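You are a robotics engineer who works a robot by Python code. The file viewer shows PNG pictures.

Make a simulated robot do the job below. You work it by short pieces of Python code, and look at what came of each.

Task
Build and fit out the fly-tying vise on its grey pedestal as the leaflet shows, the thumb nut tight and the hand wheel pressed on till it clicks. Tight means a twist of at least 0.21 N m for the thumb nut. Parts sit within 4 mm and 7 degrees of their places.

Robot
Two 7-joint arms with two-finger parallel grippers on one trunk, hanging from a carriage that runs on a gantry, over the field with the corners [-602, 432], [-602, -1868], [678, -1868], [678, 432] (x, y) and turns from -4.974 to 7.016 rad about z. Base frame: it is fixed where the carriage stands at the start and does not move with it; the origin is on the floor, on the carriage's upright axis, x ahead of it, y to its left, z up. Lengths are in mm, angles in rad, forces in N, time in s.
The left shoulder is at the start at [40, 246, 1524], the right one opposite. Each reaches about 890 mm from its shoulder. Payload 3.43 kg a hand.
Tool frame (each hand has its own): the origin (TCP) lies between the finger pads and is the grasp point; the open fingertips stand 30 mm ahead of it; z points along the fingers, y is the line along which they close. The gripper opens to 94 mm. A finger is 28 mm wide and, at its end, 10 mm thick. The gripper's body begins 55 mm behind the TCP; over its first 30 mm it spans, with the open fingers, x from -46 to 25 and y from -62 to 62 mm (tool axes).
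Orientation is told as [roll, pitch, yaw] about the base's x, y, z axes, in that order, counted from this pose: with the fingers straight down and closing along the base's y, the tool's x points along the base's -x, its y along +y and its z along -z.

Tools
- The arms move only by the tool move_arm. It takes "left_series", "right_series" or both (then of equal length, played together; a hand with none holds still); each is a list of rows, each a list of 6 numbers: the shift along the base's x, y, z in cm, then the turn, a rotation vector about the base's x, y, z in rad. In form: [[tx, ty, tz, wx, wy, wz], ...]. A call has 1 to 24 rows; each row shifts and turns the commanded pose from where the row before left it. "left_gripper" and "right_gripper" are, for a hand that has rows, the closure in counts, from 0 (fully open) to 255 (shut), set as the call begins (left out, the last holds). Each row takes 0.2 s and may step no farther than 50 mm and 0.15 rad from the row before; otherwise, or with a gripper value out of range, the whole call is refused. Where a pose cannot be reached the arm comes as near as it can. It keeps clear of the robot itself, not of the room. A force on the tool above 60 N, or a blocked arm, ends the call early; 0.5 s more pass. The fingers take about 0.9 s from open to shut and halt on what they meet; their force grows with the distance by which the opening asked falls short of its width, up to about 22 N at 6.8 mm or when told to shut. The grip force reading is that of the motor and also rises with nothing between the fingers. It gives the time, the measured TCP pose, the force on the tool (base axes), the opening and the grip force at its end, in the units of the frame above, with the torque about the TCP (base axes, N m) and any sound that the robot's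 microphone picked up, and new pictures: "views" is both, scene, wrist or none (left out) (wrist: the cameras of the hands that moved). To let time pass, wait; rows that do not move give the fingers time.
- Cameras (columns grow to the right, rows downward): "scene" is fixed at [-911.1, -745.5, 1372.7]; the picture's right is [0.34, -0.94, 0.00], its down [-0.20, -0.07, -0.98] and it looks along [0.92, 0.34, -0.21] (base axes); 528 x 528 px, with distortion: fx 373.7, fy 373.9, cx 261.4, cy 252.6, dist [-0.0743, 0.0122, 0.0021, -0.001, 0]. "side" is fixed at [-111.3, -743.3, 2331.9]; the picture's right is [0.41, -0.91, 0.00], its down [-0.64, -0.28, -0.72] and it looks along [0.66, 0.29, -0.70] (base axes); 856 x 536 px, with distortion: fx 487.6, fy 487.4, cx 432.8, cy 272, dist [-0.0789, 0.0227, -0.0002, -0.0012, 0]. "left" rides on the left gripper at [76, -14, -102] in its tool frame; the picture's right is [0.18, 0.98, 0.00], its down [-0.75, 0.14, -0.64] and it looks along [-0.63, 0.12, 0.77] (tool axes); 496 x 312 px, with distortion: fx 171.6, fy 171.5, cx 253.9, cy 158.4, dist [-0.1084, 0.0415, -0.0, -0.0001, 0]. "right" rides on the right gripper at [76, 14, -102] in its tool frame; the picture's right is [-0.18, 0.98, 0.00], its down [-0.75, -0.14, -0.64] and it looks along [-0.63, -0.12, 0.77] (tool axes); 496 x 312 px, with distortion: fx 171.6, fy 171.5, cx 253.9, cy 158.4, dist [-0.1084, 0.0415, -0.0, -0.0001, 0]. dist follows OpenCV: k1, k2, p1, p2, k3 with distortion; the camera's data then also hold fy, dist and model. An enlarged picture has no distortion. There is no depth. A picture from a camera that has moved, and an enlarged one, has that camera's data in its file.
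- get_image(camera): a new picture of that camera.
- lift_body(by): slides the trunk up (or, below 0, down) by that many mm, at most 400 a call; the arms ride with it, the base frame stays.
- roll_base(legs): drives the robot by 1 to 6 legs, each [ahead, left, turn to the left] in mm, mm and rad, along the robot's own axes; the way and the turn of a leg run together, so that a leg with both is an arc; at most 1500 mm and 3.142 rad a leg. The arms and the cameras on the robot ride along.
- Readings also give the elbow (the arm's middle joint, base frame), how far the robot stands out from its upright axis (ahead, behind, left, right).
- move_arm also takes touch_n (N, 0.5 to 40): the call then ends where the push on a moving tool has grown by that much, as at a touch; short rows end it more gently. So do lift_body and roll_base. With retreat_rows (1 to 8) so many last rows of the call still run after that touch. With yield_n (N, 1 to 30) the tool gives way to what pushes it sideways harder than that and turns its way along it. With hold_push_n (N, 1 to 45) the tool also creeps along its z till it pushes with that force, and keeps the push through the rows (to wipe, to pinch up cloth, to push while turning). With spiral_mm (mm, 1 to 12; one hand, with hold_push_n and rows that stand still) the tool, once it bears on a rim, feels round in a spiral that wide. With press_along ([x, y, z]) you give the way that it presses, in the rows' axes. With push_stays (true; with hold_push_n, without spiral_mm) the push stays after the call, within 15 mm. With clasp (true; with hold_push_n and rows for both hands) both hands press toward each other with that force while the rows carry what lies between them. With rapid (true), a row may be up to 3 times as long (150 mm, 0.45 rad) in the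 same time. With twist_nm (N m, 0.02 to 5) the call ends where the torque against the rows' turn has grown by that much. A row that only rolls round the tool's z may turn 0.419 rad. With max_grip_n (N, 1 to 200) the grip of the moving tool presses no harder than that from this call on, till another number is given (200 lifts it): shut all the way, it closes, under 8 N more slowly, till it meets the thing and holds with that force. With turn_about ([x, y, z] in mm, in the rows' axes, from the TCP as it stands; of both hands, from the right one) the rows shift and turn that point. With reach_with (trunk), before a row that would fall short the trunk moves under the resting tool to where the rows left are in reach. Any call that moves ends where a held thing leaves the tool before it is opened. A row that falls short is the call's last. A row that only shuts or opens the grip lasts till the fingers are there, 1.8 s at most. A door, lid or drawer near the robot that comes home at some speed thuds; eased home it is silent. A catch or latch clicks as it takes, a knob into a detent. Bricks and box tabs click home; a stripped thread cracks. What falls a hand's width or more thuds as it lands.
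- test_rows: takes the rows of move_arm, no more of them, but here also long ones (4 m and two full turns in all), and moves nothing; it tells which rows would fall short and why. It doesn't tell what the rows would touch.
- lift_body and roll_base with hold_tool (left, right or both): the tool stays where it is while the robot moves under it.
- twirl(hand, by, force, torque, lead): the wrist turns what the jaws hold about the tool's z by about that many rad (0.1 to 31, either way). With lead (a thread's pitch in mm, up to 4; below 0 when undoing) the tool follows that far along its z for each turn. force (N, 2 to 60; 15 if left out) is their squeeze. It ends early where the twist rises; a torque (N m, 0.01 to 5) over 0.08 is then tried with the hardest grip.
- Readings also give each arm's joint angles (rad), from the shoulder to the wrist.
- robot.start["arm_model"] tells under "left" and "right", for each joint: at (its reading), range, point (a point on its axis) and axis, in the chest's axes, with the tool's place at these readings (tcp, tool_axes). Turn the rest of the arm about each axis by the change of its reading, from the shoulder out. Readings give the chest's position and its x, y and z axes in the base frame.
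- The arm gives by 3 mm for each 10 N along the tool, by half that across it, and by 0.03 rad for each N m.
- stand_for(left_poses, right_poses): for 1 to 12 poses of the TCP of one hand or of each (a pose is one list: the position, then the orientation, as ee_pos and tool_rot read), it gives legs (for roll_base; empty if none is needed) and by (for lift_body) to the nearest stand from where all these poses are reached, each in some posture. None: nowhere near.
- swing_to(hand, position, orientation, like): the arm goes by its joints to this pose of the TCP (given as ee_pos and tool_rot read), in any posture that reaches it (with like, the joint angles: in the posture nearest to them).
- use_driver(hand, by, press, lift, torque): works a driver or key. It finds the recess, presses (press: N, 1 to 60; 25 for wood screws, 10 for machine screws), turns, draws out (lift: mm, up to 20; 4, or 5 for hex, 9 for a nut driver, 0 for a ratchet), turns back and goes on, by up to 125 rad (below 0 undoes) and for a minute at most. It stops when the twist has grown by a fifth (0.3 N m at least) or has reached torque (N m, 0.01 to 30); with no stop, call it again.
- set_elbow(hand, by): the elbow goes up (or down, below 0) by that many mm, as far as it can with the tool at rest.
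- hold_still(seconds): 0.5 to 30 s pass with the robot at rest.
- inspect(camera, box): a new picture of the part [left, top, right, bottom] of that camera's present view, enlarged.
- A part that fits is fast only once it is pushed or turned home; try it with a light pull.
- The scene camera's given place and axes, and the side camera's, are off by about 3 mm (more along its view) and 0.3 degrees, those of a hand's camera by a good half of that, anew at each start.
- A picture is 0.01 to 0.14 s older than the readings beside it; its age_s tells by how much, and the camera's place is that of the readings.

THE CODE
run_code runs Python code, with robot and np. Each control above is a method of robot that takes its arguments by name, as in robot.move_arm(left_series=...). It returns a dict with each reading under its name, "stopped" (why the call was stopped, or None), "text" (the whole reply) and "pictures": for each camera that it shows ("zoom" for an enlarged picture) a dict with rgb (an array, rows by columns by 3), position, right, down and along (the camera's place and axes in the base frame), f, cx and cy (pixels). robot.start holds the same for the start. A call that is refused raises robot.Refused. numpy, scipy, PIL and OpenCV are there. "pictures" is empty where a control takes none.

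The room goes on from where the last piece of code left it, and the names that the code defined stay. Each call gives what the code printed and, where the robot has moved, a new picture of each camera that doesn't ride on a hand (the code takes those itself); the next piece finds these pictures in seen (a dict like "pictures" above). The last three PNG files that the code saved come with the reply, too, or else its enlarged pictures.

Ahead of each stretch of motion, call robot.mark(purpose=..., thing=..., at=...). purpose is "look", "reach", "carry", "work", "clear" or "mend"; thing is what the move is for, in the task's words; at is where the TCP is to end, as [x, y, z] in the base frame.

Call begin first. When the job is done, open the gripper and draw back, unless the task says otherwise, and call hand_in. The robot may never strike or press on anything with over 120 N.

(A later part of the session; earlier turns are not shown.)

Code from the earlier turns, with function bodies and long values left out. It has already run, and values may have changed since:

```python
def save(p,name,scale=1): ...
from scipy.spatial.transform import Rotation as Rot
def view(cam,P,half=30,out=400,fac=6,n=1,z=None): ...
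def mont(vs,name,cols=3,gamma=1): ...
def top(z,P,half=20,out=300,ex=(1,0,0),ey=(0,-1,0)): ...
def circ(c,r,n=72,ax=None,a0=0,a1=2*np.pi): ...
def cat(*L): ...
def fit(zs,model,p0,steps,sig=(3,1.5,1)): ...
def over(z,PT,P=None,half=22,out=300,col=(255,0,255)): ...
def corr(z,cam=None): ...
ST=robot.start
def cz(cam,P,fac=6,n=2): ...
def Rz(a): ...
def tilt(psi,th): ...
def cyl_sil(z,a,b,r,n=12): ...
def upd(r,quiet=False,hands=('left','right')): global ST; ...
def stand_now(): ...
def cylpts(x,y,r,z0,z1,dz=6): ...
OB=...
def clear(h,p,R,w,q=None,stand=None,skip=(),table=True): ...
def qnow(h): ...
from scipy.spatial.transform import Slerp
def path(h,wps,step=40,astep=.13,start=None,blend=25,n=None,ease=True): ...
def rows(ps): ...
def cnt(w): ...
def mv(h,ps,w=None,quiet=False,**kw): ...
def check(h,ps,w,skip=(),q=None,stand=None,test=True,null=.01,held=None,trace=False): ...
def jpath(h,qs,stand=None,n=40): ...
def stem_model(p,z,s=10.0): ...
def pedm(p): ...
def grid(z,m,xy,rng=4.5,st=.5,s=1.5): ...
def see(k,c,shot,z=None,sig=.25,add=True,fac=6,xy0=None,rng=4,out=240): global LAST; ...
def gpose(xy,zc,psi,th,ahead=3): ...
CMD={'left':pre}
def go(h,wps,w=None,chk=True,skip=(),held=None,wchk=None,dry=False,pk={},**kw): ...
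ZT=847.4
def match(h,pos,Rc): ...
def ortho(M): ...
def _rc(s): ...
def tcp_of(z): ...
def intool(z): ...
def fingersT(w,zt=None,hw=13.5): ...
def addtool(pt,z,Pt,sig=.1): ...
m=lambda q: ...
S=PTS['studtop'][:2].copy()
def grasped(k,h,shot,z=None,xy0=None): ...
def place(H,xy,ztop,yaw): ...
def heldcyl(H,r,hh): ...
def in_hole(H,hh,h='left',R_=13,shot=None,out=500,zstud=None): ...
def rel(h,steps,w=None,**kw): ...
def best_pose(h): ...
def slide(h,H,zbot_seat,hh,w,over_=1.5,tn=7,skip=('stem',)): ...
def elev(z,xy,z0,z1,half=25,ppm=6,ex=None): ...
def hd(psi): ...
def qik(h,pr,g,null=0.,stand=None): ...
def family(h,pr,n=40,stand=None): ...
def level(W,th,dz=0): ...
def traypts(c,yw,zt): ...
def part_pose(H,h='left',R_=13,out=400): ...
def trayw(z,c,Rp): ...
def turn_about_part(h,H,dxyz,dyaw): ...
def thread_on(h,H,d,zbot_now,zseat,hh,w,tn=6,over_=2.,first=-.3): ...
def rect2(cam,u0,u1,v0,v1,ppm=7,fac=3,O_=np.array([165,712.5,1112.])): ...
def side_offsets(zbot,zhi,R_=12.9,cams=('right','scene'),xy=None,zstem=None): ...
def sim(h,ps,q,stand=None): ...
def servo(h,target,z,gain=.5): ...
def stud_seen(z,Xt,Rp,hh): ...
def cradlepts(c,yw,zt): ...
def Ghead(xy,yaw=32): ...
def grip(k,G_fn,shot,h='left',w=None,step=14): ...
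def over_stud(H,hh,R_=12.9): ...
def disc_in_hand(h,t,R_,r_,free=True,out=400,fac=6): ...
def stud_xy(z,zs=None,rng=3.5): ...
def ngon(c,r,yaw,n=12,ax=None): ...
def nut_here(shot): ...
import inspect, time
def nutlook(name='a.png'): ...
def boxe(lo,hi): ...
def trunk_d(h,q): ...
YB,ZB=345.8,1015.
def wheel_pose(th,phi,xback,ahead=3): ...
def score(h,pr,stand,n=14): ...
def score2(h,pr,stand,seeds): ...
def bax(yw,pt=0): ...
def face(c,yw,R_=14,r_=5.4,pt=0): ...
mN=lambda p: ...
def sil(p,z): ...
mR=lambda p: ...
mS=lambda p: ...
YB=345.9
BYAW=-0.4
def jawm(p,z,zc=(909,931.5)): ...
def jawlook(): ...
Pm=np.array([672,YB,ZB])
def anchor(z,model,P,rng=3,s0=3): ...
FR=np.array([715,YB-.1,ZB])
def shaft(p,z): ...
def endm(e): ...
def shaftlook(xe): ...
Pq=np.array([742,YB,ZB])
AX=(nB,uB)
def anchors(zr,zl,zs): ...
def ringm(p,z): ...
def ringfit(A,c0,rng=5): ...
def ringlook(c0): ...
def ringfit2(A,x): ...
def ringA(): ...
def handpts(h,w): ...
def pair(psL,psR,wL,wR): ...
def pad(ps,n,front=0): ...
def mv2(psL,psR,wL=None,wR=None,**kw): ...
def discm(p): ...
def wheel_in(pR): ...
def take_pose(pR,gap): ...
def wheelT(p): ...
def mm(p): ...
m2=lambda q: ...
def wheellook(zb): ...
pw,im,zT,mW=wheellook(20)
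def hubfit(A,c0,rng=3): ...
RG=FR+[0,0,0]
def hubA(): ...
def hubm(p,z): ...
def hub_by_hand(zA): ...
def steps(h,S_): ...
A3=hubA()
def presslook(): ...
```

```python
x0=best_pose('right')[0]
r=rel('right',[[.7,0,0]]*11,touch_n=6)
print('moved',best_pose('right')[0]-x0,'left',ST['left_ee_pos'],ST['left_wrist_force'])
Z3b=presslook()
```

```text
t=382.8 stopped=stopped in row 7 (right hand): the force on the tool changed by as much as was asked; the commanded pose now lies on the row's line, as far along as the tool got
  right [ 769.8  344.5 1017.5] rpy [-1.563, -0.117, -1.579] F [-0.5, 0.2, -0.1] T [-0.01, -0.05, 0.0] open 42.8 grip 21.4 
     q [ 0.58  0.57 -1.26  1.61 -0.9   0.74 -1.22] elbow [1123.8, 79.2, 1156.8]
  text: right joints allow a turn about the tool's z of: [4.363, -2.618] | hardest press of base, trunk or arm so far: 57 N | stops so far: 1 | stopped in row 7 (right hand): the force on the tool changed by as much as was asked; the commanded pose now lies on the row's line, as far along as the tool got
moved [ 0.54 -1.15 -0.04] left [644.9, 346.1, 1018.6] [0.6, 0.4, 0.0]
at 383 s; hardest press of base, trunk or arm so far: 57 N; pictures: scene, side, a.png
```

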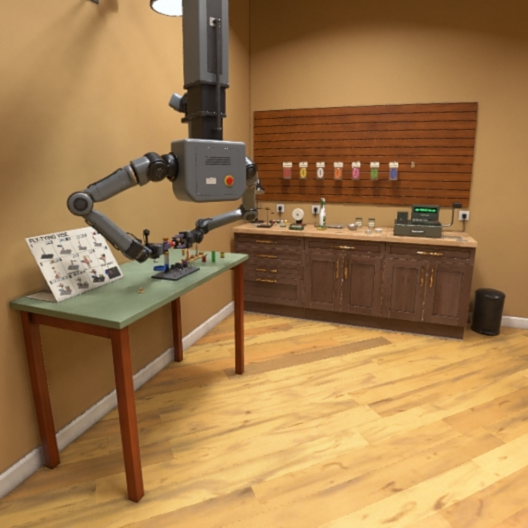

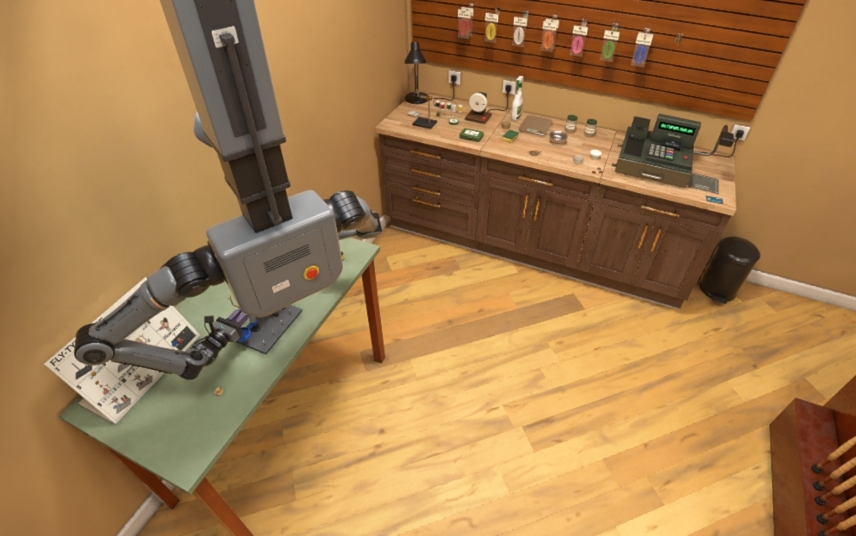

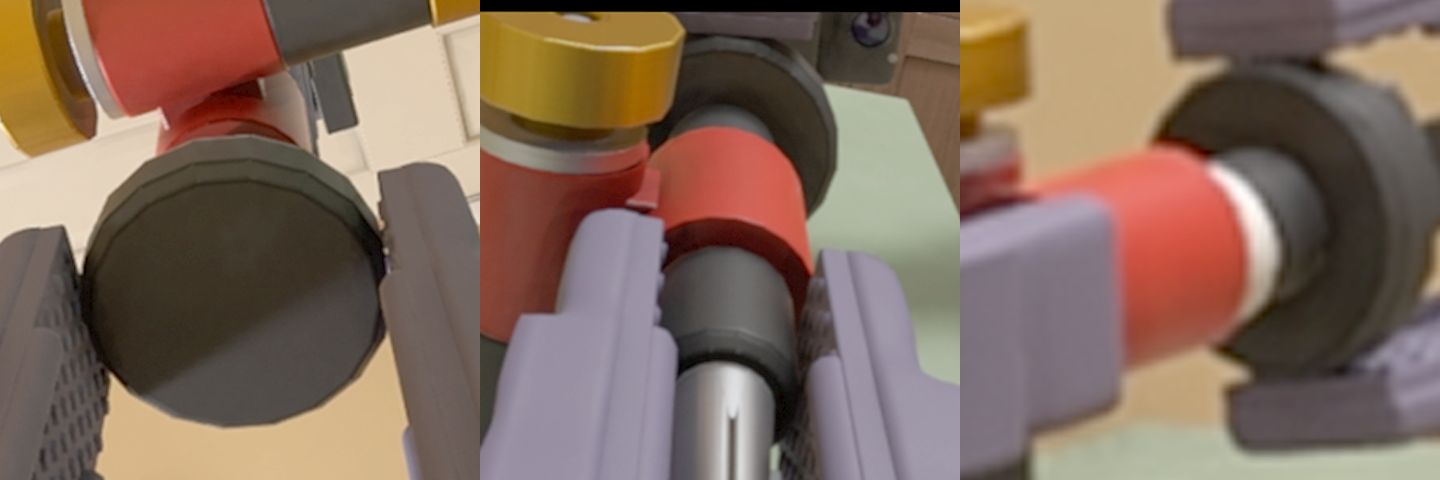

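```python
TL={'orange':(1023,441),'silver':(1135.5,442),'green':(1069,288.5),'brass':(1161,556)}
ims=[]
for k,xy in TL.items():
    zs=cz('scene',[*xy,895],6,5); ims.append(elev(zs,xy,840,965,22,6))
mont(ims,'a.png',4)
zd=cz('side',[1000,420,880],3,2); save(view(None,[1000,420,880],260,800,z=zd),'b.png')
```

```text
at 383 s; hardest press of base, trunk or arm so far: 57 N; pictures: a.png, b.png
```

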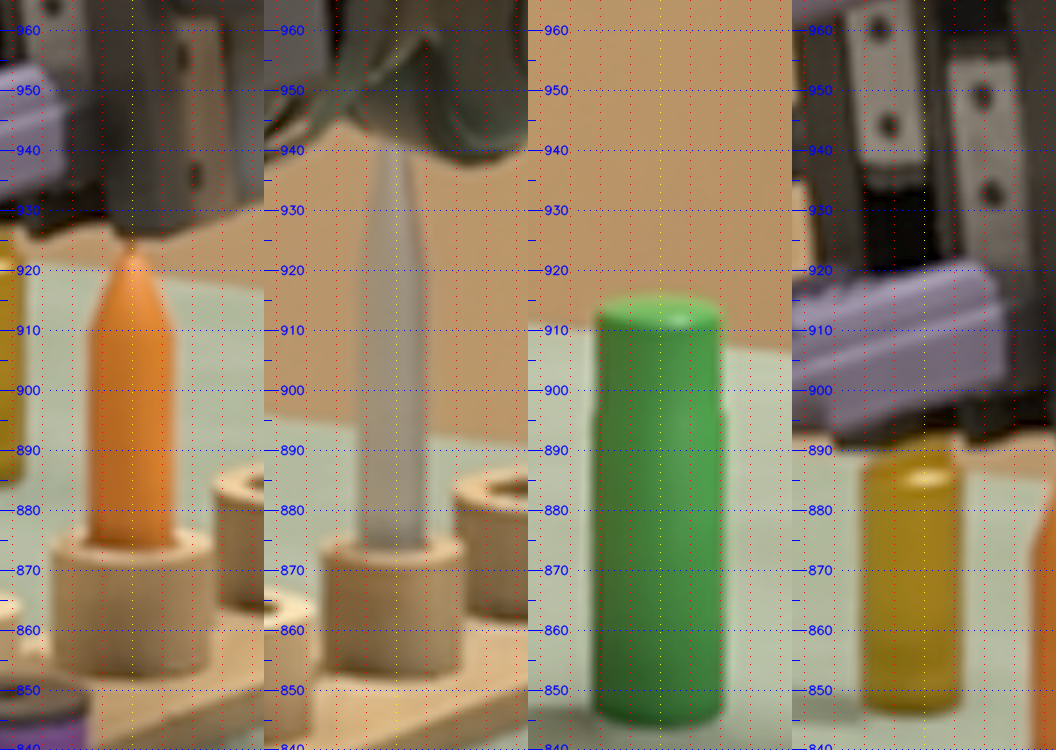

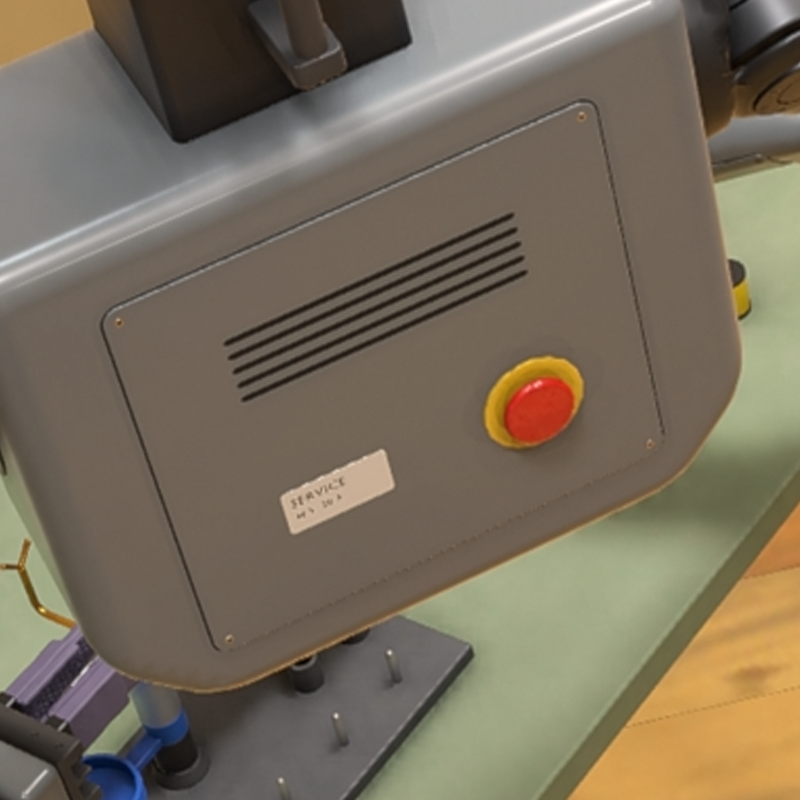

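```python
def xcyl(x0,x1,r_,dx=4,n=16): return np.array([[x,YB+r_*np.cos(a),ZB+r_*np.sin(a)] for x in np.linspace(x0,x1,max(2,int((x1-x0)/dx)+1)) for a in np.linspace(0,2*np.pi,n,endpoint=False)])
OB['vwheel']=np.vstack([xcyl(722,737,9.5),xcyl(737,749,22,n=24)])
ZP=858.6
IT={ # xy, bottom z, profile (r,z0,z1), target xy, corner height above the part's bottom, diameter
 'brass':dict(xy=(1161,556),zb=ZT,prof=[(8.5,0,38),(5,38,55),(9.5,55,61)],to=(783.5,391.5),zc=26.5,d=17,t='sBrass'),
 'green':dict(xy=(1068.8,288.5),zb=ZT,prof=[(11,0,66)],to=(833.9,392.3),zc=29,d=22,t='sGreen'),
 'silver':dict(xy=(1135,442),zb=853.4,prof=[(5.8,0,67),(3,67,90)],to=(788,341.4),zc=34,d=11.5,t='sSilver'),
 'orange':dict(xy=(1023,441),zb=853.4,prof=[(7.3,0,57),(4,57,70),(1,70,96)],to=(833.1,341.4),zc=30,d=14.5,t='sOrange'),
 'yellow':dict(xy=(1189.4,288.4),zb=ZT,prof=[(13.7,0,31)],to=(650,292),zc=4,d=27.4,t='pin1'),
 'red':dict(xy=(1051.4,344.8),zb=ZT,prof=[(13.7,0,31)],to=(705,292),zc=4,d=27.4,t='pin2'),
 'white':dict(xy=(940.3,617.5),zb=ZT,prof=[(13.7,0,31)],to=(759,291.3),zc=4,d=27.4,t='pin3'),
 'purple':dict(xy=(905,392),zb=ZT,prof=[(13.7,0,31)],to=(814,291),zc=4,d=27.4,t='pin4')}
def body(k,xy,zb): return np.vstack([cylpts(xy[0],xy[1],r_,zb+a,zb+b) for r_,a,b in IT[k]['prof']])
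for k,I in IT.items():
    OB[k]=body(k,I['xy'],I['zb'])
for i,k in enumerate(('yellow','red','white','purple')): OB['pin%d'%(i+1)]=cylpts(*IT[k]['to'],3,ZP,885)
def ahead_of(th): return -13.5*np.cos(np.radians(th))+ (0 if th==0 else min(10,th*.28))
def ipose(k,xy,zb,psi,th): return gpose(xy,zb+IT[k]['zc'],psi,th,ahead_of(th))
SR=[[.9,.6,-1.7,1.6,-.3,.8,-.9],[1.2,.6,-1.8,1.8,-.6,0,-2],[1.2,.6,-1.8,1.8,-.6,0,-1],[1.5,.2,-1.9,1.4,-1.1,.2,-1.2]]
OB0=dict(OB); st=stand_now(); t0=time.time()
for k,I in IT.items():
    print('==',k)
    for th in(0,20,35):
        o=[]
        for psi in(60,90,120,150,180):
            G=ipose(k,I['xy'],I['zb'],psi,th); s,q=score2('right',G,st,SR); c=[c for c in clear('right',*G,I['d']+14,q,st,skip=(k,),table=False) if not(c[1]=='finger' and c[2]=='rack')][0][0]
            P1=ipose(k,I['to'],ZP,psi,th); P2=(P1[0]+[0,0,32],P1[1]); s2,q2=score2('right',P2,st,SR)
            c2=min([c for c in clear('right',*P,I['d']+10,q2,st,skip=(k,I['t'],'ped'),table=False)][0] for P in(P1,P2))
            o.append('%d: %.2f/%2.0f > %.2f/%2.0f %s'%(psi,s,c,s2,c2[0],c2[2][:4]))
        print('  th',th,' | '.join(o))
    OB[k]=body(k,I['to'],ZP)
OB.update(OB0); print(time.time()-t0)
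```

```text
== brass
  th 0 60: 0.01/66 > 0.16/ 0 vwhe | 90: 0.01/68 > 0.27/ 0 vwhe | 120: 0.01/64 > 0.28/ 0 vwhe | 150: 0.01/62 > 0.24/-7 crad | 180: 0.01/64 > 0.27/-0 nut
  th 20 60: 0.60/39 > 0.01/-27 vwhe | 90: 0.63/42 > 0.33/-3 vwhe | 120: 0.59/46 > 0.52/ 0 vwhe | 150: 0.31/60 > 0.56/14 vwhe | 180: -1.00/71 > 0.53/17 sSil
  th 35 60: 0.66/16 > 0.33/-36 vwhe | 90: 0.70/18 > 0.48/-2 vwhe | 120: 0.67/32 > 0.46/ 6 vwhe | 150: 0.28/60 > 0.56/22 sSil | 180: -1.00/79 > 0.60/17 sSil
== green
  th 0 60: 0.46/17 > 0.19/ 7 bras | 90: 0.49/29 > 0.30/10 bras | 120: 0.45/30 > 0.35/ 7 bras | 150: 0.48/18 > 0.37/12 sOra | 180: 0.37/15 > 0.32/15 sOra
  th 20 60: 0.45/15 > 0.08/ 4 bras | 90: 0.47/26 > 0.42/10 bras | 120: 0.54/27 > 0.53/11 bras | 150: 0.54/16 > 0.59/16 sOra | 180: 0.20/16 > 0.59/16 sOra
  th 35 60: 0.40/18 > 0.40/ 0 vwhe | 90: 0.44/26 > 0.43/10 bras | 120: 0.57/27 > 0.44/11 bras | 150: 0.42/19 > 0.56/16 bras | 180: 0.10/17 > 0.54/15 sOra
== silver
  th 0 60: 0.46/61 > 0.13/ 0 vwhe | 90: 0.47/66 > 0.22/ 0 vwhe | 120: 0.41/61 > 0.29/ 0 vwhe | 150: 0.48/75 > 0.30/-0 nut | 180: 0.22/63 > 0.25/-18 nut
  th 20 60: 0.66/49 > 0.00/-5 vwhe | 90: 0.73/68 > 0.23/ 0 vwhe | 120: 0.69/76 > 0.41/ 6 vwhe | 150: 0.54/78 > 0.45/10 vwhe | 180: 0.19/87 > 0.54/-1 vwhe
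  th 35 60: 0.78/46 > 0.27/ 0 jaw | 90: 0.82/71 > 0.36/ 3 vwhe | 120: 0.75/75 > 0.32/17 bras | 150: 0.45/72 > 0.41/14 bras | 180: 0.15/71 > 0.58/17 bras
== orange
  th 0 60: 0.40/60 > 0.17/ 8 silv | 90: 0.43/69 > 0.27/12 silv | 120: 0.44/70 > 0.40/ 8 silv | 150: 0.43/60 > 0.38/ 9 gree | 180: 0.43/60 > 0.38/-16 vwhe
  th 20 60: 0.56/62 > 0.00/ 7 silv | 90: 0.67/71 > 0.36/12 silv | 120: 0.71/73 > 0.38/12 silv | 150: 0.61/62 > 0.44/12 gree | 180: 0.29/61 > 0.54/13 gree
  th 35 60: 0.69/60 > 0.36/ 7 silv | 90: 0.68/60 > 0.31/12 silv | 120: 0.75/60 > 0.32/12 silv | 150: 0.61/60 > 0.43/12 gree | 180: 0.29/60 > 0.54/13 gree
== yellow
  th 0 60: 0.55/98 > -0.06/-19 head | 90: 0.52/97 > -0.06/-9 jaw | 120: 0.56/103 > -0.05/-9 jaw | 150: 0.45/105 > -0.06/ 0 jaw | 180: 0.10/104 > -0.13/ 0 jaw
  th 20 60: 0.71/98 > 0.13/-2 head | 90: 0.70/99 > 0.00/-8 jaw | 120: 0.62/103 > 0.18/-6 jaw | 150: 0.33/116 > 0.24/-0 jaw | 180: 0.00/109 > 0.22/ 0 head
  th 35 60: 0.64/98 > 0.13/17 pin2 | 90: 0.70/100 > 0.25/20 pin2 | 120: 0.65/101 > 0.42/13 pin2 | 150: 0.35/113 > 0.47/14 head | 180: 0.00/107 > 0.41/-6 vwhe
== red
  th 0 60: 0.49/76 > 0.07/-12 vwhe | 90: 0.50/88 > 0.07/-14 nut | 120: 0.46/75 > 0.13/-15 nut | 150: 0.49/74 > 0.09/-14 jaw | 180: 0.39/74 > 0.13/ 0 head
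  th 20 60: 0.63/97 > 0.14/-10 vwhe | 90: 0.63/103 > 0.03/-12 head | 120: 0.65/95 > 0.32/-15 head | 150: 0.55/84 > 0.43/-9 head | 180: 0.24/67 > 0.38/-6 vwhe
  th 35 60: 0.55/98 > 0.18/ 2 yell | 90: 0.58/105 > 0.37/ 9 yell | 120: 0.68/105 > 0.38/ 7 yell | 150: 0.48/85 > 0.42/ 9 vwhe | 180: 0.20/60 > 0.55/ 0 vwhe
== white
  th 0 60: -1.00/132 > 0.13/-4 vwhe | 90: -1.00/137 > 0.20/-4 vwhe | 120: -1.00/133 > 0.26/-15 vwhe | 150: -1.00/131 > 0.24/-20 head | 180: -1.00/132 > 0.23/-4 vwhe
  th 20 60: 0.20/111 > 0.08/ 2 red | 90: 0.31/110 > 0.15/ 3 vwhe | 120: 0.32/107 > 0.39/-16 vwhe | 150: 0.19/114 > 0.41/-16 vwhe | 180: -1.00/129 > 0.49/ 0 silv
  th 35 60: 0.30/97 > 0.23/ 2 red | 90: 0.44/89 > 0.38/ 8 red | 120: 0.49/88 > 0.32/ 6 red | 150: 0.35/101 > 0.38/10 vwhe | 180: -1.00/123 > 0.52/ 0 silv
== purple
  th 0 60: 0.36/13 > 0.18/ 3 silv | 90: 0.46/15 > 0.26/ 8 whit | 120: 0.46/13 > 0.39/ 6 whit | 150: 0.41/19 > 0.38/-18 vwhe | 180: 0.45/32 > 0.35/-2 vwhe
  th 20 60: 0.43/ 6 > 0.00/ 3 whit | 90: 0.65/15 > 0.34/ 9 whit | 120: 0.68/12 > 0.34/ 8 whit | 150: 0.60/15 > 0.38/10 oran | 180: 0.47/28 > 0.47/ 0 oran
  th 35 60: 0.62/ 0 > 0.32/ 2 whit | 90: 0.58/15 > 0.08/ 9 whit | 120: 0.64/14 > 0.29/ 7 whit | 150: 0.63/16 > 0.38/13 oran | 180: 0.36/27 > 0.49/ 1 oran
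35.940197467803955
at 383 s; hardest press of base, trunk or arm so far: 57 N; pictures: none, as the robot has not moved
```

```python
PLN={'brass':(30,120,155),'green':(25,125,145),'silver':(38,120,125),'orange':(25,115,112),'yellow':(42,100,100),'red':(42,100,97),'white':(42,100,97),'purple':(42,97,97)}
def gp(k,xy=None): I=IT[k]; return ipose(k,I['xy'] if xy is None else xy,I['zb'],PLN[k][1],PLN[k][0])
def pp(k,xy=None,up=0): I=IT[k]; return ipose(k,I['to'] if xy is None else xy,ZP+up,PLN[k][2],PLN[k][0])
def slerp(A,B,t): return Slerp([0,1],Rot.from_matrix([A,B]))(t).as_matrix()
G=gp('brass'); pre=(G[0]-30*G[1][:,2]+[0,0,22],G[1])
p,R=CMD['right']
psR=path('right',[(p+[40,0,0],R),((930,390,1060),slerp(R,G[1],.35)),((1090,480,1040),slerp(R,G[1],.8)),pre],start=CMD['right'])
p,R=CMD['left']; LP=(np.array([490,265,1030.]),tilt(10,72))
psL=path('left',[(p+[-85,0,0],R),LP],start=CMD['left'],blend=14,step=30); psL=pad(psL,len(psR))
q=check('right',psR,56,null=0,test=False,trace=True); check('left',psL,34,null=0,test=False); pair(psL,psR,34,56)
print(robot.test_rows(left_series=rows(psL),right_series=rows(psR))['text'])
ps=path('right',[G],start=pre); q=check('right',ps,32,null=0,test=False,q=q,skip=('brass',))
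```

```text
0 [ 0.59  0.57 -1.26  1.61 -0.9   0.74 -1.22] [1124.   81. 1158.] 0.0
    2 [ 0.68  0.65 -1.27  1.6  -0.96  0.8  -1.28] [1150.   80. 1185.] 0.0
    4 [ 0.82  0.72 -1.28  1.65 -1.02  0.7  -1.34] [1178.   86. 1224.] 0.0
    6 [ 0.96  0.78 -1.3   1.67 -1.08  0.61 -1.42] [1197.   90. 1260.] 0.0
    8 [ 1.08  0.78 -1.35  1.59 -1.12  0.5  -1.57] [1205.  102. 1286.] 0.0
    10 [ 1.16  0.77 -1.4   1.51 -1.11  0.38 -1.72] [1209.  112. 1305.] 0.0
    12 [ 1.22  0.76 -1.45  1.43 -1.06  0.25 -1.88] [1209.  120. 1316.] 0.0
    14 [ 1.21  0.69 -1.52  1.24 -0.92  0.17 -2.07] [1198.  140. 1305.] 0.0
    16 [ 1.18  0.62 -1.57  1.07 -0.8   0.15 -2.21] [1184.  159. 1292.] 0.0
rows 16 ik err 0.0 margin 0.34 J2min 0.60 q [ 1.18  0.62 -1.57  1.07 -0.8   0.15 -2.21] elbow [1184.  159. 1292.]
  clear: ['finger-vwheel 4@0', 'finger-jaw 23@0', 'finger-brass 27@15.5', 'finger-head 28@0', 'finger-nut 29@0', 'finger-stack 33@0', 'finger-stem 40@0']
rows 16 ik err 0.0 margin 0.13 J2min 1.21 q [ 0.18  1.42 -2.32  2.22  1.08  0.55 -2.87] elbow [ 184.  418. 1328.]
  clear: ['finger-head 7@0', 'finger-jaw 7@0', 'finger-nut 8@0', 'finger-stack 11@0', 'finger-stem 17@0', 'body-jaw 22@0', 'finger-tray 95@3.5']
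  hands apart (66.2, 'finger', 0)
every row is in reach
rows 3 ik err 0.0 margin 0.67 J2min 0.49 q [ 1.13  0.49 -1.6   0.87 -0.73  0.2  -2.26] elbow [1157.  186. 1268.]
  clear: ['finger-table 27@3', 'body-silver 36@3', 'finger-silver 58@2.5', 'body-rack 67@3', 'finger-rack 75@3', 'body-table 88@3']
at 383 s; hardest press of base, trunk or arm so far: 57 N; pictures: scene, side
```

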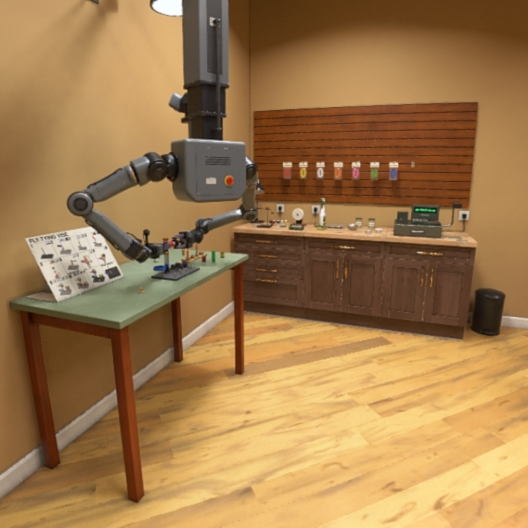

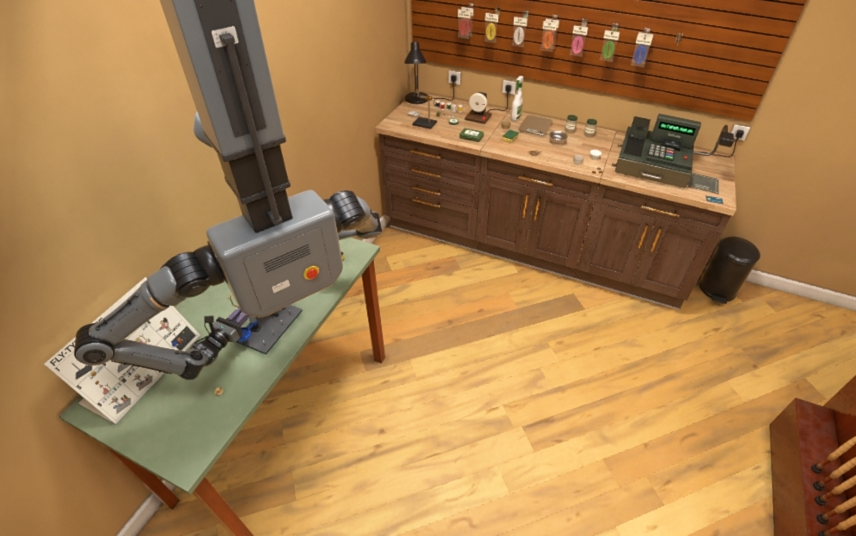

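```python
p,R=CMD['left']; LP=(np.array([495,258,1030.]),tilt(3,76))
psL=path('left',[(p+[-88,0,0],R),LP],start=CMD['left'],blend=14,step=30); psL=pad(psL,len(psR)); check('left',psL,34,null=0,test=False)
robot.mark(purpose='clear',thing='hand wheel',at=[float(a) for a in CMD['right'][0]+[40,0,0]])
r=upd(robot.move_arm(left_series=[[0]*6],right_series=[[0]*6],left_gripper=cnt(34),right_gripper=cnt(55)))
robot.mark(purpose='reach',thing='brass stacker',at=[float(a) for a in G[0]])
r=mv2(psL,psR)
I=IT['brass']; P=np.array([*I['xy'],890]); zr=cz('right',P,5,3); zs=cz('scene',P,6,4); zv=cz('scene',[690,346,1010],6,4); zl=cz('left',[690,346,1010],4,2)
mont([view(None,P,28,500,z=zr),elev(zs,I['xy'],840,923,41,6),view(None,[690,346,1010],70,500,z=zv),view(None,[690,346,1010],70,500,z=zl)],'a.png',2,.8)
```

```text
rows 16 ik err 0.0 margin 0.11 J2min 1.21 q [ 0.24  1.44 -2.31  2.19  0.95  0.64 -2.89] elbow [ 185.  422. 1335.]
  clear: ['finger-head 7@0', 'finger-jaw 7@0', 'finger-nut 8@0', 'finger-stack 11@0', 'finger-stem 17@0', 'body-jaw 22@0', 'finger-tray 95@3.5']
t=383.8 stopped=None
  left [ 644.9  346.1 1018.6] rpy [1.687, 1.566, -1.46] F [0.0, 0.5, -0.4] T [0.0, -0.01, -0.01] open 34.0 grip 0.1 
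     q [ 0.46  1.18 -2.08  2.09  0.85  0.52 -2.64] elbow [242.5, 455.9, 1262.0]
  right [ 769.8  344.5 1017.2] rpy [-1.571, -0.123, -1.578] F [0.1, -0.2, 0.5] T [0.01, -0.02, 0.02] open 54.8 grip 0.1 
     q [ 0.58  0.57 -1.26  1.61 -0.9   0.75 -1.22] elbow [1121.4, 82.1, 1160.1]
  text: left joints allow a turn about the tool's z of: [0.349, -5.585] | right joints allow a turn about the tool's z of: [4.363, -2.618] | hardest press of base, trunk or arm so far: 57 N | stops so far: 1
t=387.5 stopped=None
  left [ 496.1  257.2 1029.7] rpy [0.029, 1.329, -3.058] F [-0.5, -0.5, -0.5] T [0.01, 0.01, 0.0] open 34.0 grip 0.0 
     q [ 0.11  1.45 -2.17  2.19  0.93  0.65 -2.89] elbow [182.2, 419.6, 1337.6]
  right [1171.8  536.1  956.4] rpy [-0.009, 0.523, -1.047] F [-0.4, -0.3, -0.2] T [0.02, 0.01, 0.0] open 54.8 grip 0.0 
     q [ 1.18  0.61 -1.57  1.05 -0.81  0.16 -2.21] elbow [1181.1, 160.0, 1291.1]
  text: left joints allow a turn about the tool's z of: [0.0, -5.76] | right joints allow a turn about the tool's z of: [6.283, -1.396] | hardest press of base, trunk or arm so far: 57 N | stops so far: 1
at 388 s; hardest press of base, trunk or arm so far: 57 N; pictures: scene, side, a.png
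```

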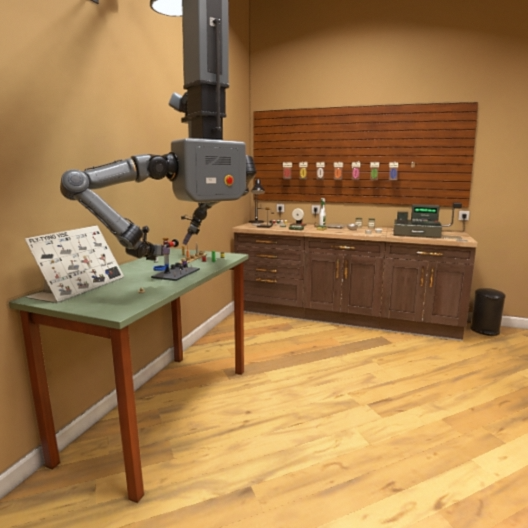

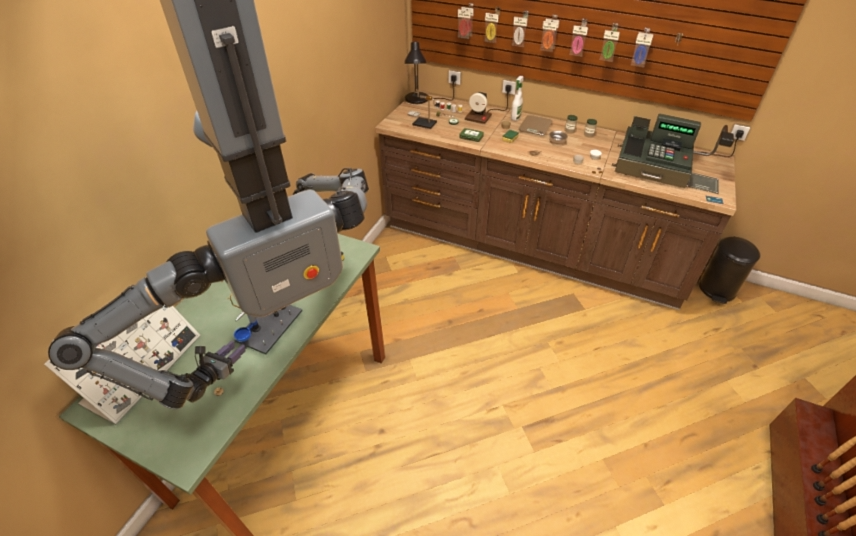

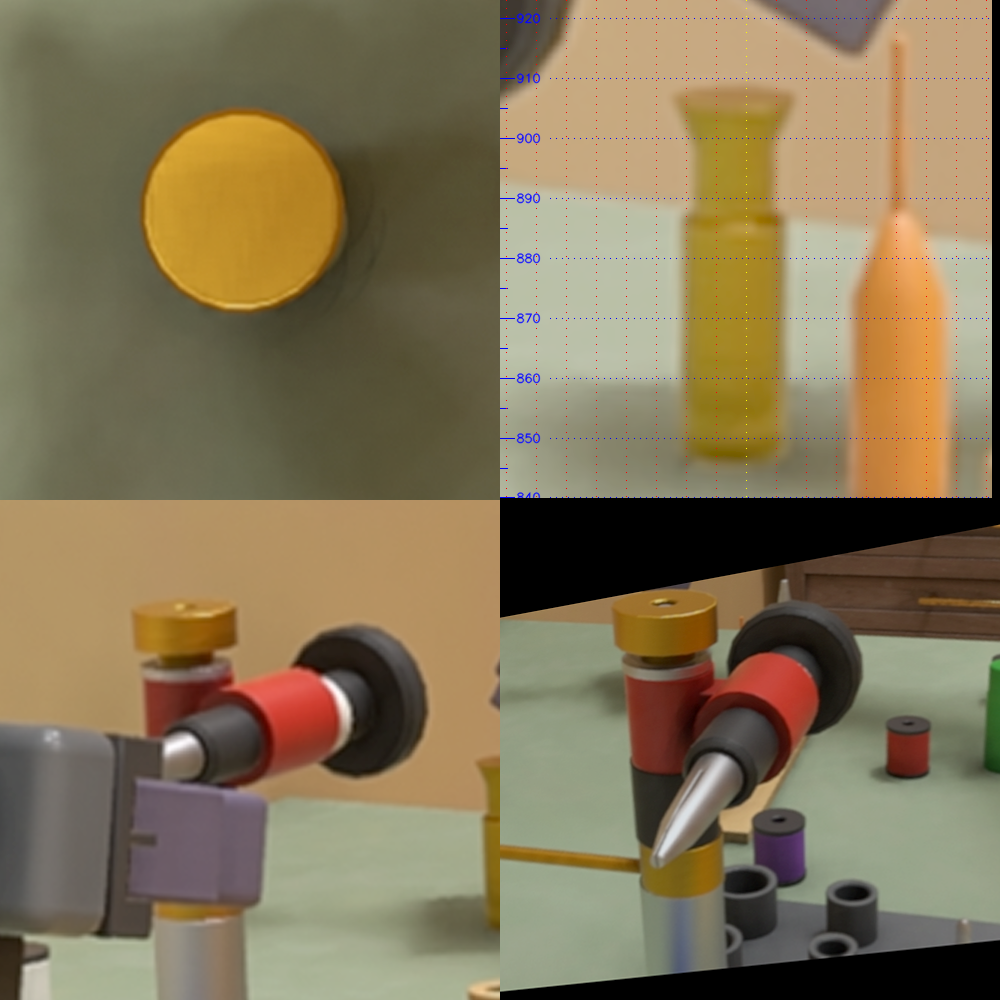

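```python
IT['brass']['prof']=[(8.5,0,39.6),(6.8,39.6,53),(10,53,59.1)]
TOP={'brass':(59.1,10.,None),'green':(65.8,10.5,None),'yellow':(30.8,13.6,3.5),'red':(30.8,13.6,3.5),'white':(30.8,13.6,3.5),'purple':(30.8,13.6,3.5)}
def topfit(k,xy0,zb,rng=4,z=None,fac=5,out=400,mask=None):
    h_,R_,r_=TOP[k]; zt=zb+h_; z=z or cz('right',[*xy0,zt],fac,3); pc,Rc=tcp_of(z)
    def m(p):
        c=[p[0],p[1],zt]; Rr_=p[2] if len(p)>2 else R_; P,T=circ(c,Rr_,60)
        if mask:
            keep=np.abs((circ([0,0,0],1,60)[0])@Rc[:,1])<mask; P,T=P[keep],T[keep]
        return cat((P,T),circ(c,r_,24)) if r_ else (P,T)
    p=grid(z,m,xy0,rng,.5,2.5); p,s=fit(z,m,[*p,R_],[.2,.2,.1],sig=(2,1.3)); t=Rc.T@(np.array([p[0],p[1],zb])-pc)
    print(k,'at',p,'%.2f'%s,'bottom in tool',t); return p[:2],t,over(z,m(p),half=R_+12,out=out),z
def descend(k,xy,z,w):
    G=gp(k,xy); Gc=servo('right',G,z,gain=.5); p,R=CMD['right']
    return go('right',[Gc],w,pk=dict(step=15),skip=(k,))
xy,t,im,z=topfit('brass',(1160,557),ZT)
r=descend('brass',xy,z,33)
xy,t,im2,z=topfit('brass',xy,ZT,2.5); G=gp('brass',xy); print('want',G[1].T@(np.array([*xy,ZT])-G[0]))
mont([im,im2],'a.png',2,.8)
```

```text
brass at [1160.11  559.65    9.93] 0.44 bottom in tool [-32.55   2.2  105.86]
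  pose - cmd [-0.75  0.63 -0.42]
rows 5 ik err 0.0 margin 0.67 J2min 0.48 q [ 1.12  0.48 -1.6   0.84 -0.73  0.21 -2.27] elbow [1154.  190. 1269.]
  clear: ['finger-table 28@5', 'body-silver 38@5', 'finger-silver 60@3.5', 'body-rack 68@5', 'finger-rack 77@5', 'body-table 89@5']
  test: every row is in reach
t=389.1 stopped=None
  right [1161.7  554.7  910. ] rpy [-0.008, 0.52, -1.049] F [0.5, -0.3, -0.7] T [-0.03, 0.02, 0.02] open 33.6 grip 0.0 
     q [ 1.14  0.49 -1.6   0.87 -0.75  0.21 -2.25] elbow [1156.5, 190.6, 1268.8]
  text: right joints allow a turn about the tool's z of: [6.283, -1.396] | hardest press of base, trunk or arm so far: 57 N | stops so far: 1
  off [-2.7   2.42  1.25] rot mrad [-6.58  4.21  2.19]
brass at [1160.36  558.59   10.02] 0.44 bottom in tool [-27.19   0.53  57.4 ]
want [-23.9  -0.   56.4]
at 389 s; hardest press of base, trunk or arm so far: 57 N; pictures: scene, side, a.png
```

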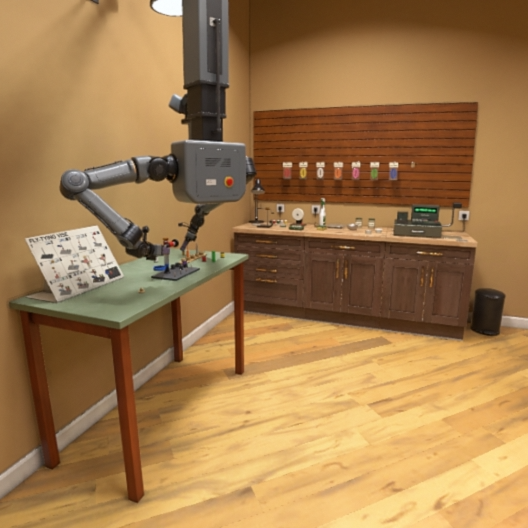

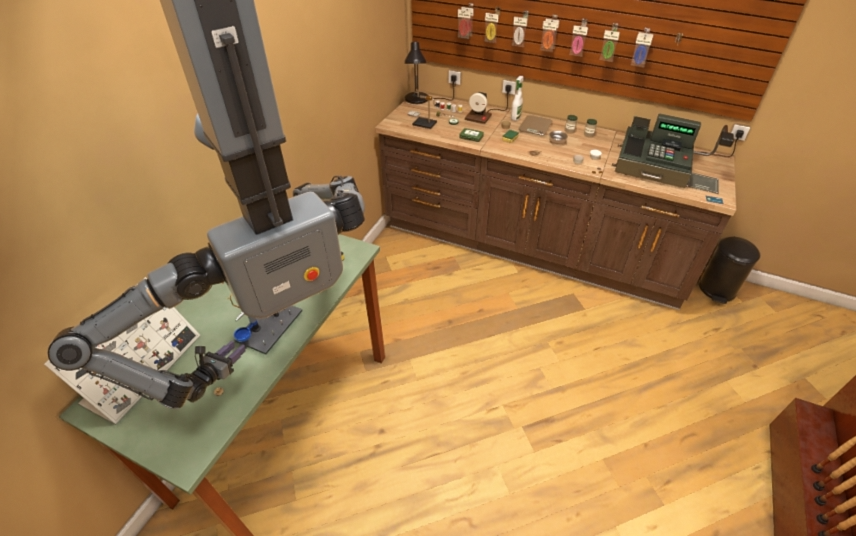

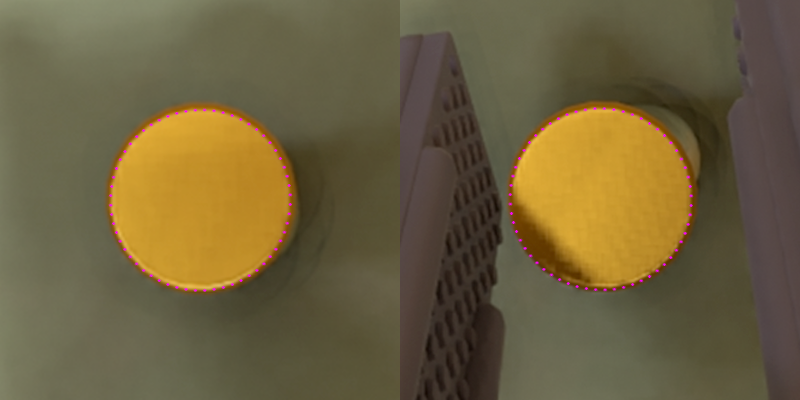

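```python
r=mv('right',[[0]*6],0)
xy,t,im2,z=topfit('brass',xy,ZT,2.,mask=.8)
pc,Rc=tcp_of(z); HB=(t,Rc.T.copy())
zs=cz('scene',[*xy,880],6,4)
mont([im2,elev(zs,xy,840,920,30,5)],'a.png',2,.8)
```

```text
t=389.8 stopped=None
  right [1163.1  553.6  911. ] rpy [-0.008, 0.52, -1.049] F [0.3, -0.6, -0.8] T [0.05, 0.0, -0.01] open 19.7 grip 22.3 
     q [ 1.14  0.49 -1.6   0.87 -0.75  0.21 -2.25] elbow [1156.5, 190.6, 1268.8]
  text: right joints allow a turn about the tool's z of: [6.283, -1.396] | hardest press of base, trunk or arm so far: 57 N | stops so far: 1
brass at [1161.05  559.19   10.08] 0.43 bottom in tool [-26.19   1.01  56.91]
at 390 s; hardest press of base, trunk or arm so far: 57 N; pictures: scene, side, a.png
```

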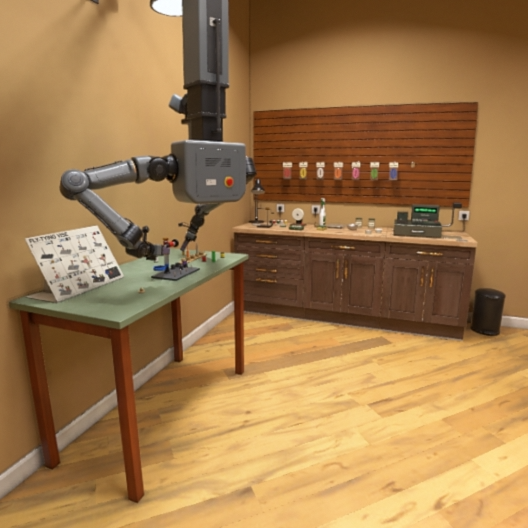

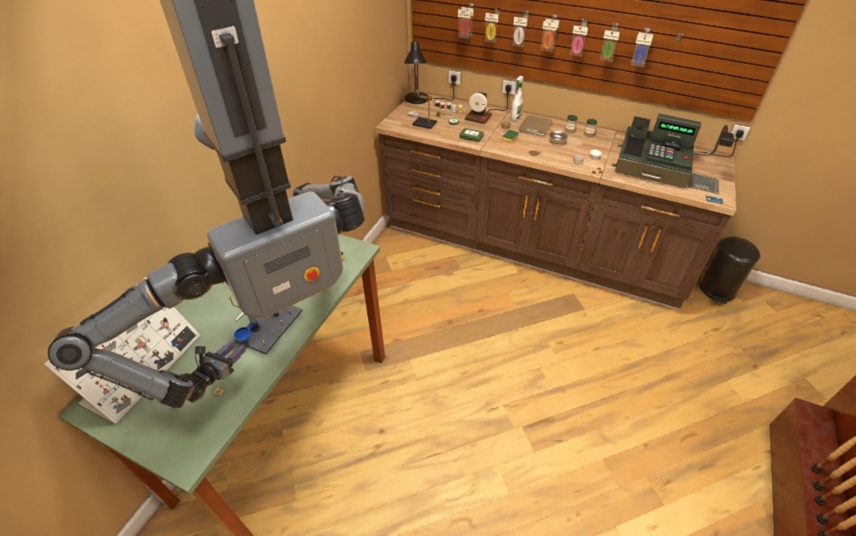

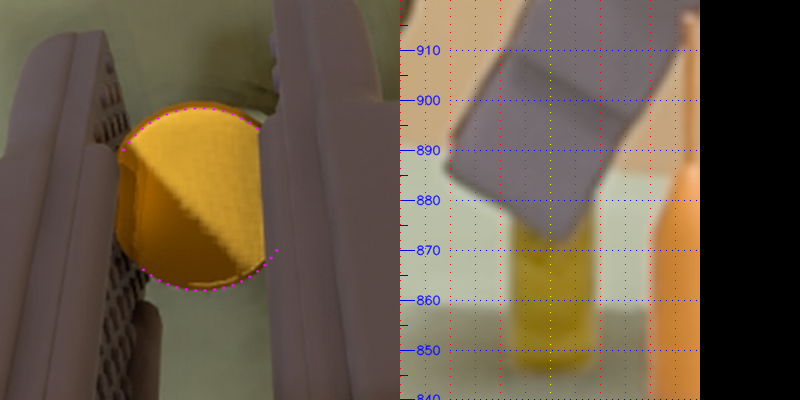

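```python
def hold_pose(H,xy,zb,psi):
    """tool pose that puts the held part's bottom at (xy,zb), upright, the hand heading psi"""
    R0=H[1].T; h0=np.arctan2(R0[1,2],R0[0,2]); R=Rz(np.radians(psi)-h0)@R0; return np.array([xy[0],xy[1],zb])-R@H[0],R
def heldpts(k,H): return body(k,(0,0),0)@H[1].T+H[0]
k='brass'; OB.pop(k,None); I=IT[k]; psi=PLN[k][2]; p,R=CMD['right']
hv=hold_pose(HB,np.array(I['to'])-26*hd(psi)[:2],882+16,psi)
W=[(p+[-5,0,45],R),hold_pose(HB,(1000,525),925,138),hold_pose(HB,(870,425),922,152),hv]
ps=go('right',W,dry=True,held=heldpts(k,HB))
ps2=path('right',[hold_pose(HB,I['to'],888,psi),hold_pose(HB,I['to'],ZP,psi)],start=hv,step=10,blend=0); check('right',ps2,30,q=sim('right',ps,qnow('right'))[0],null=0,test=False,skip=('sBrass',))
```

```text
rows 13 ik err 0.0 margin 0.53 J2min 0.54 q [ 1.05  0.56 -1.68  1.98 -0.84 -0.35 -2.07] elbow [1164.  159. 1244.]
  clear: ['held-sBrass 18@13', 'held-sGreen 19@13', 'finger-table 28@0', 'held-sSilver 30@13', 'held-sOrange 32@13', 'body-silver 38@0', 'held-ped 40@13']
  test: every row is in reach
rows 7 ik err 0.0 margin 0.53 J2min 0.47 q [ 0.99  0.47 -1.72  1.85 -0.77 -0.37 -2.14] elbow [1140.  173. 1220.]
  clear: ['finger-sSilver 20@7', 'body-vwheel 23@5', 'finger-sGreen 27@7', 'finger-ped 29@7', 'finger-vwheel 33@3', 'finger-table 40@7', 'cam-vwheel 40@7']
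at 390 s; hardest press of base, trunk or arm so far: 57 N; pictures: scene, side
```

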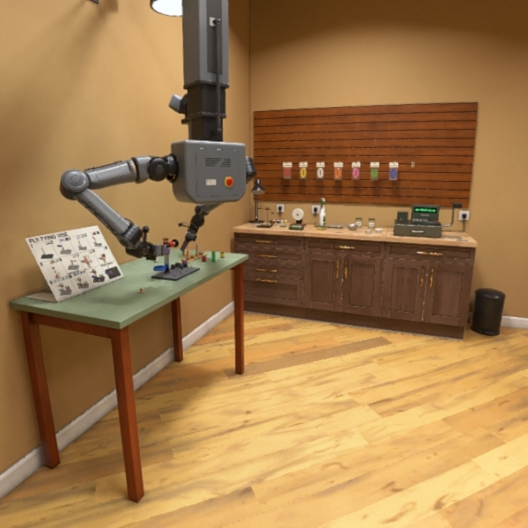

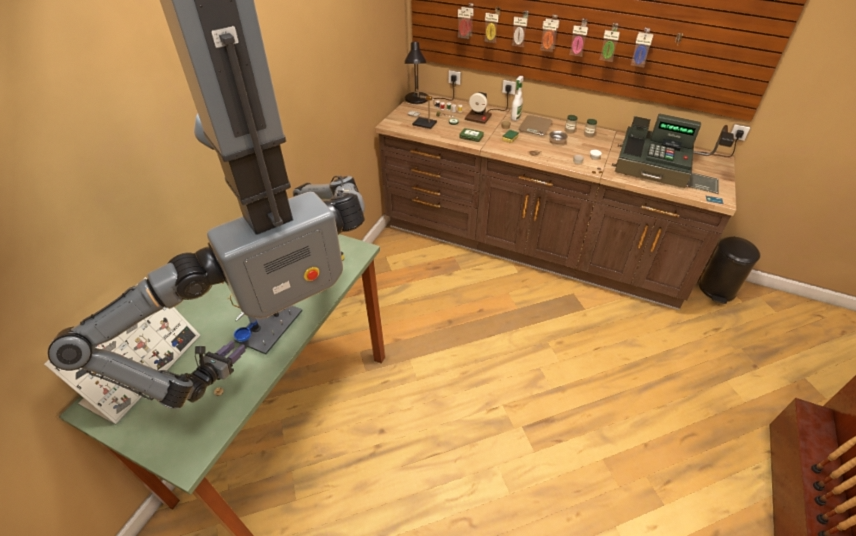

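```python
robot.mark(purpose='carry',thing='brass stacker',at=[float(a) for a in hold_pose(HB,I['to'],ZP,psi)[0]])
r=go('right',W,chk=False)
Ps=np.array([808,367,882]); zr=cz('right',Ps,2.2,2); zl=cz('left',Ps,5,2)
mont([top(zr,Ps,70,700),view(None,Ps+[0,0,10],70,700,z=zl)],'a.png',2,.6)
```

```text
t=392.9 stopped=None
  right [811.1 380.8 959.1] rpy [-0.021, 0.522, -0.454] F [-0.5, -0.4, 0.3] T [-0.02, -0.03, 0.03] open 19.7 grip 21.5 
     q [ 1.04  0.55 -1.67  1.96 -0.85 -0.34 -2.07] elbow [1162.8, 158.8, 1241.3]
  text: right joints allow a turn about the tool's z of: [5.236, -1.222] | hardest press of base, trunk or arm so far: 57 N | stops so far: 1
  off [-0.98  3.23 -1.29] rot mrad [-9.36  2.37  7.95]
at 393 s; hardest press of base, trunk or arm so far: 57 N; pictures: scene, side, a.png
```

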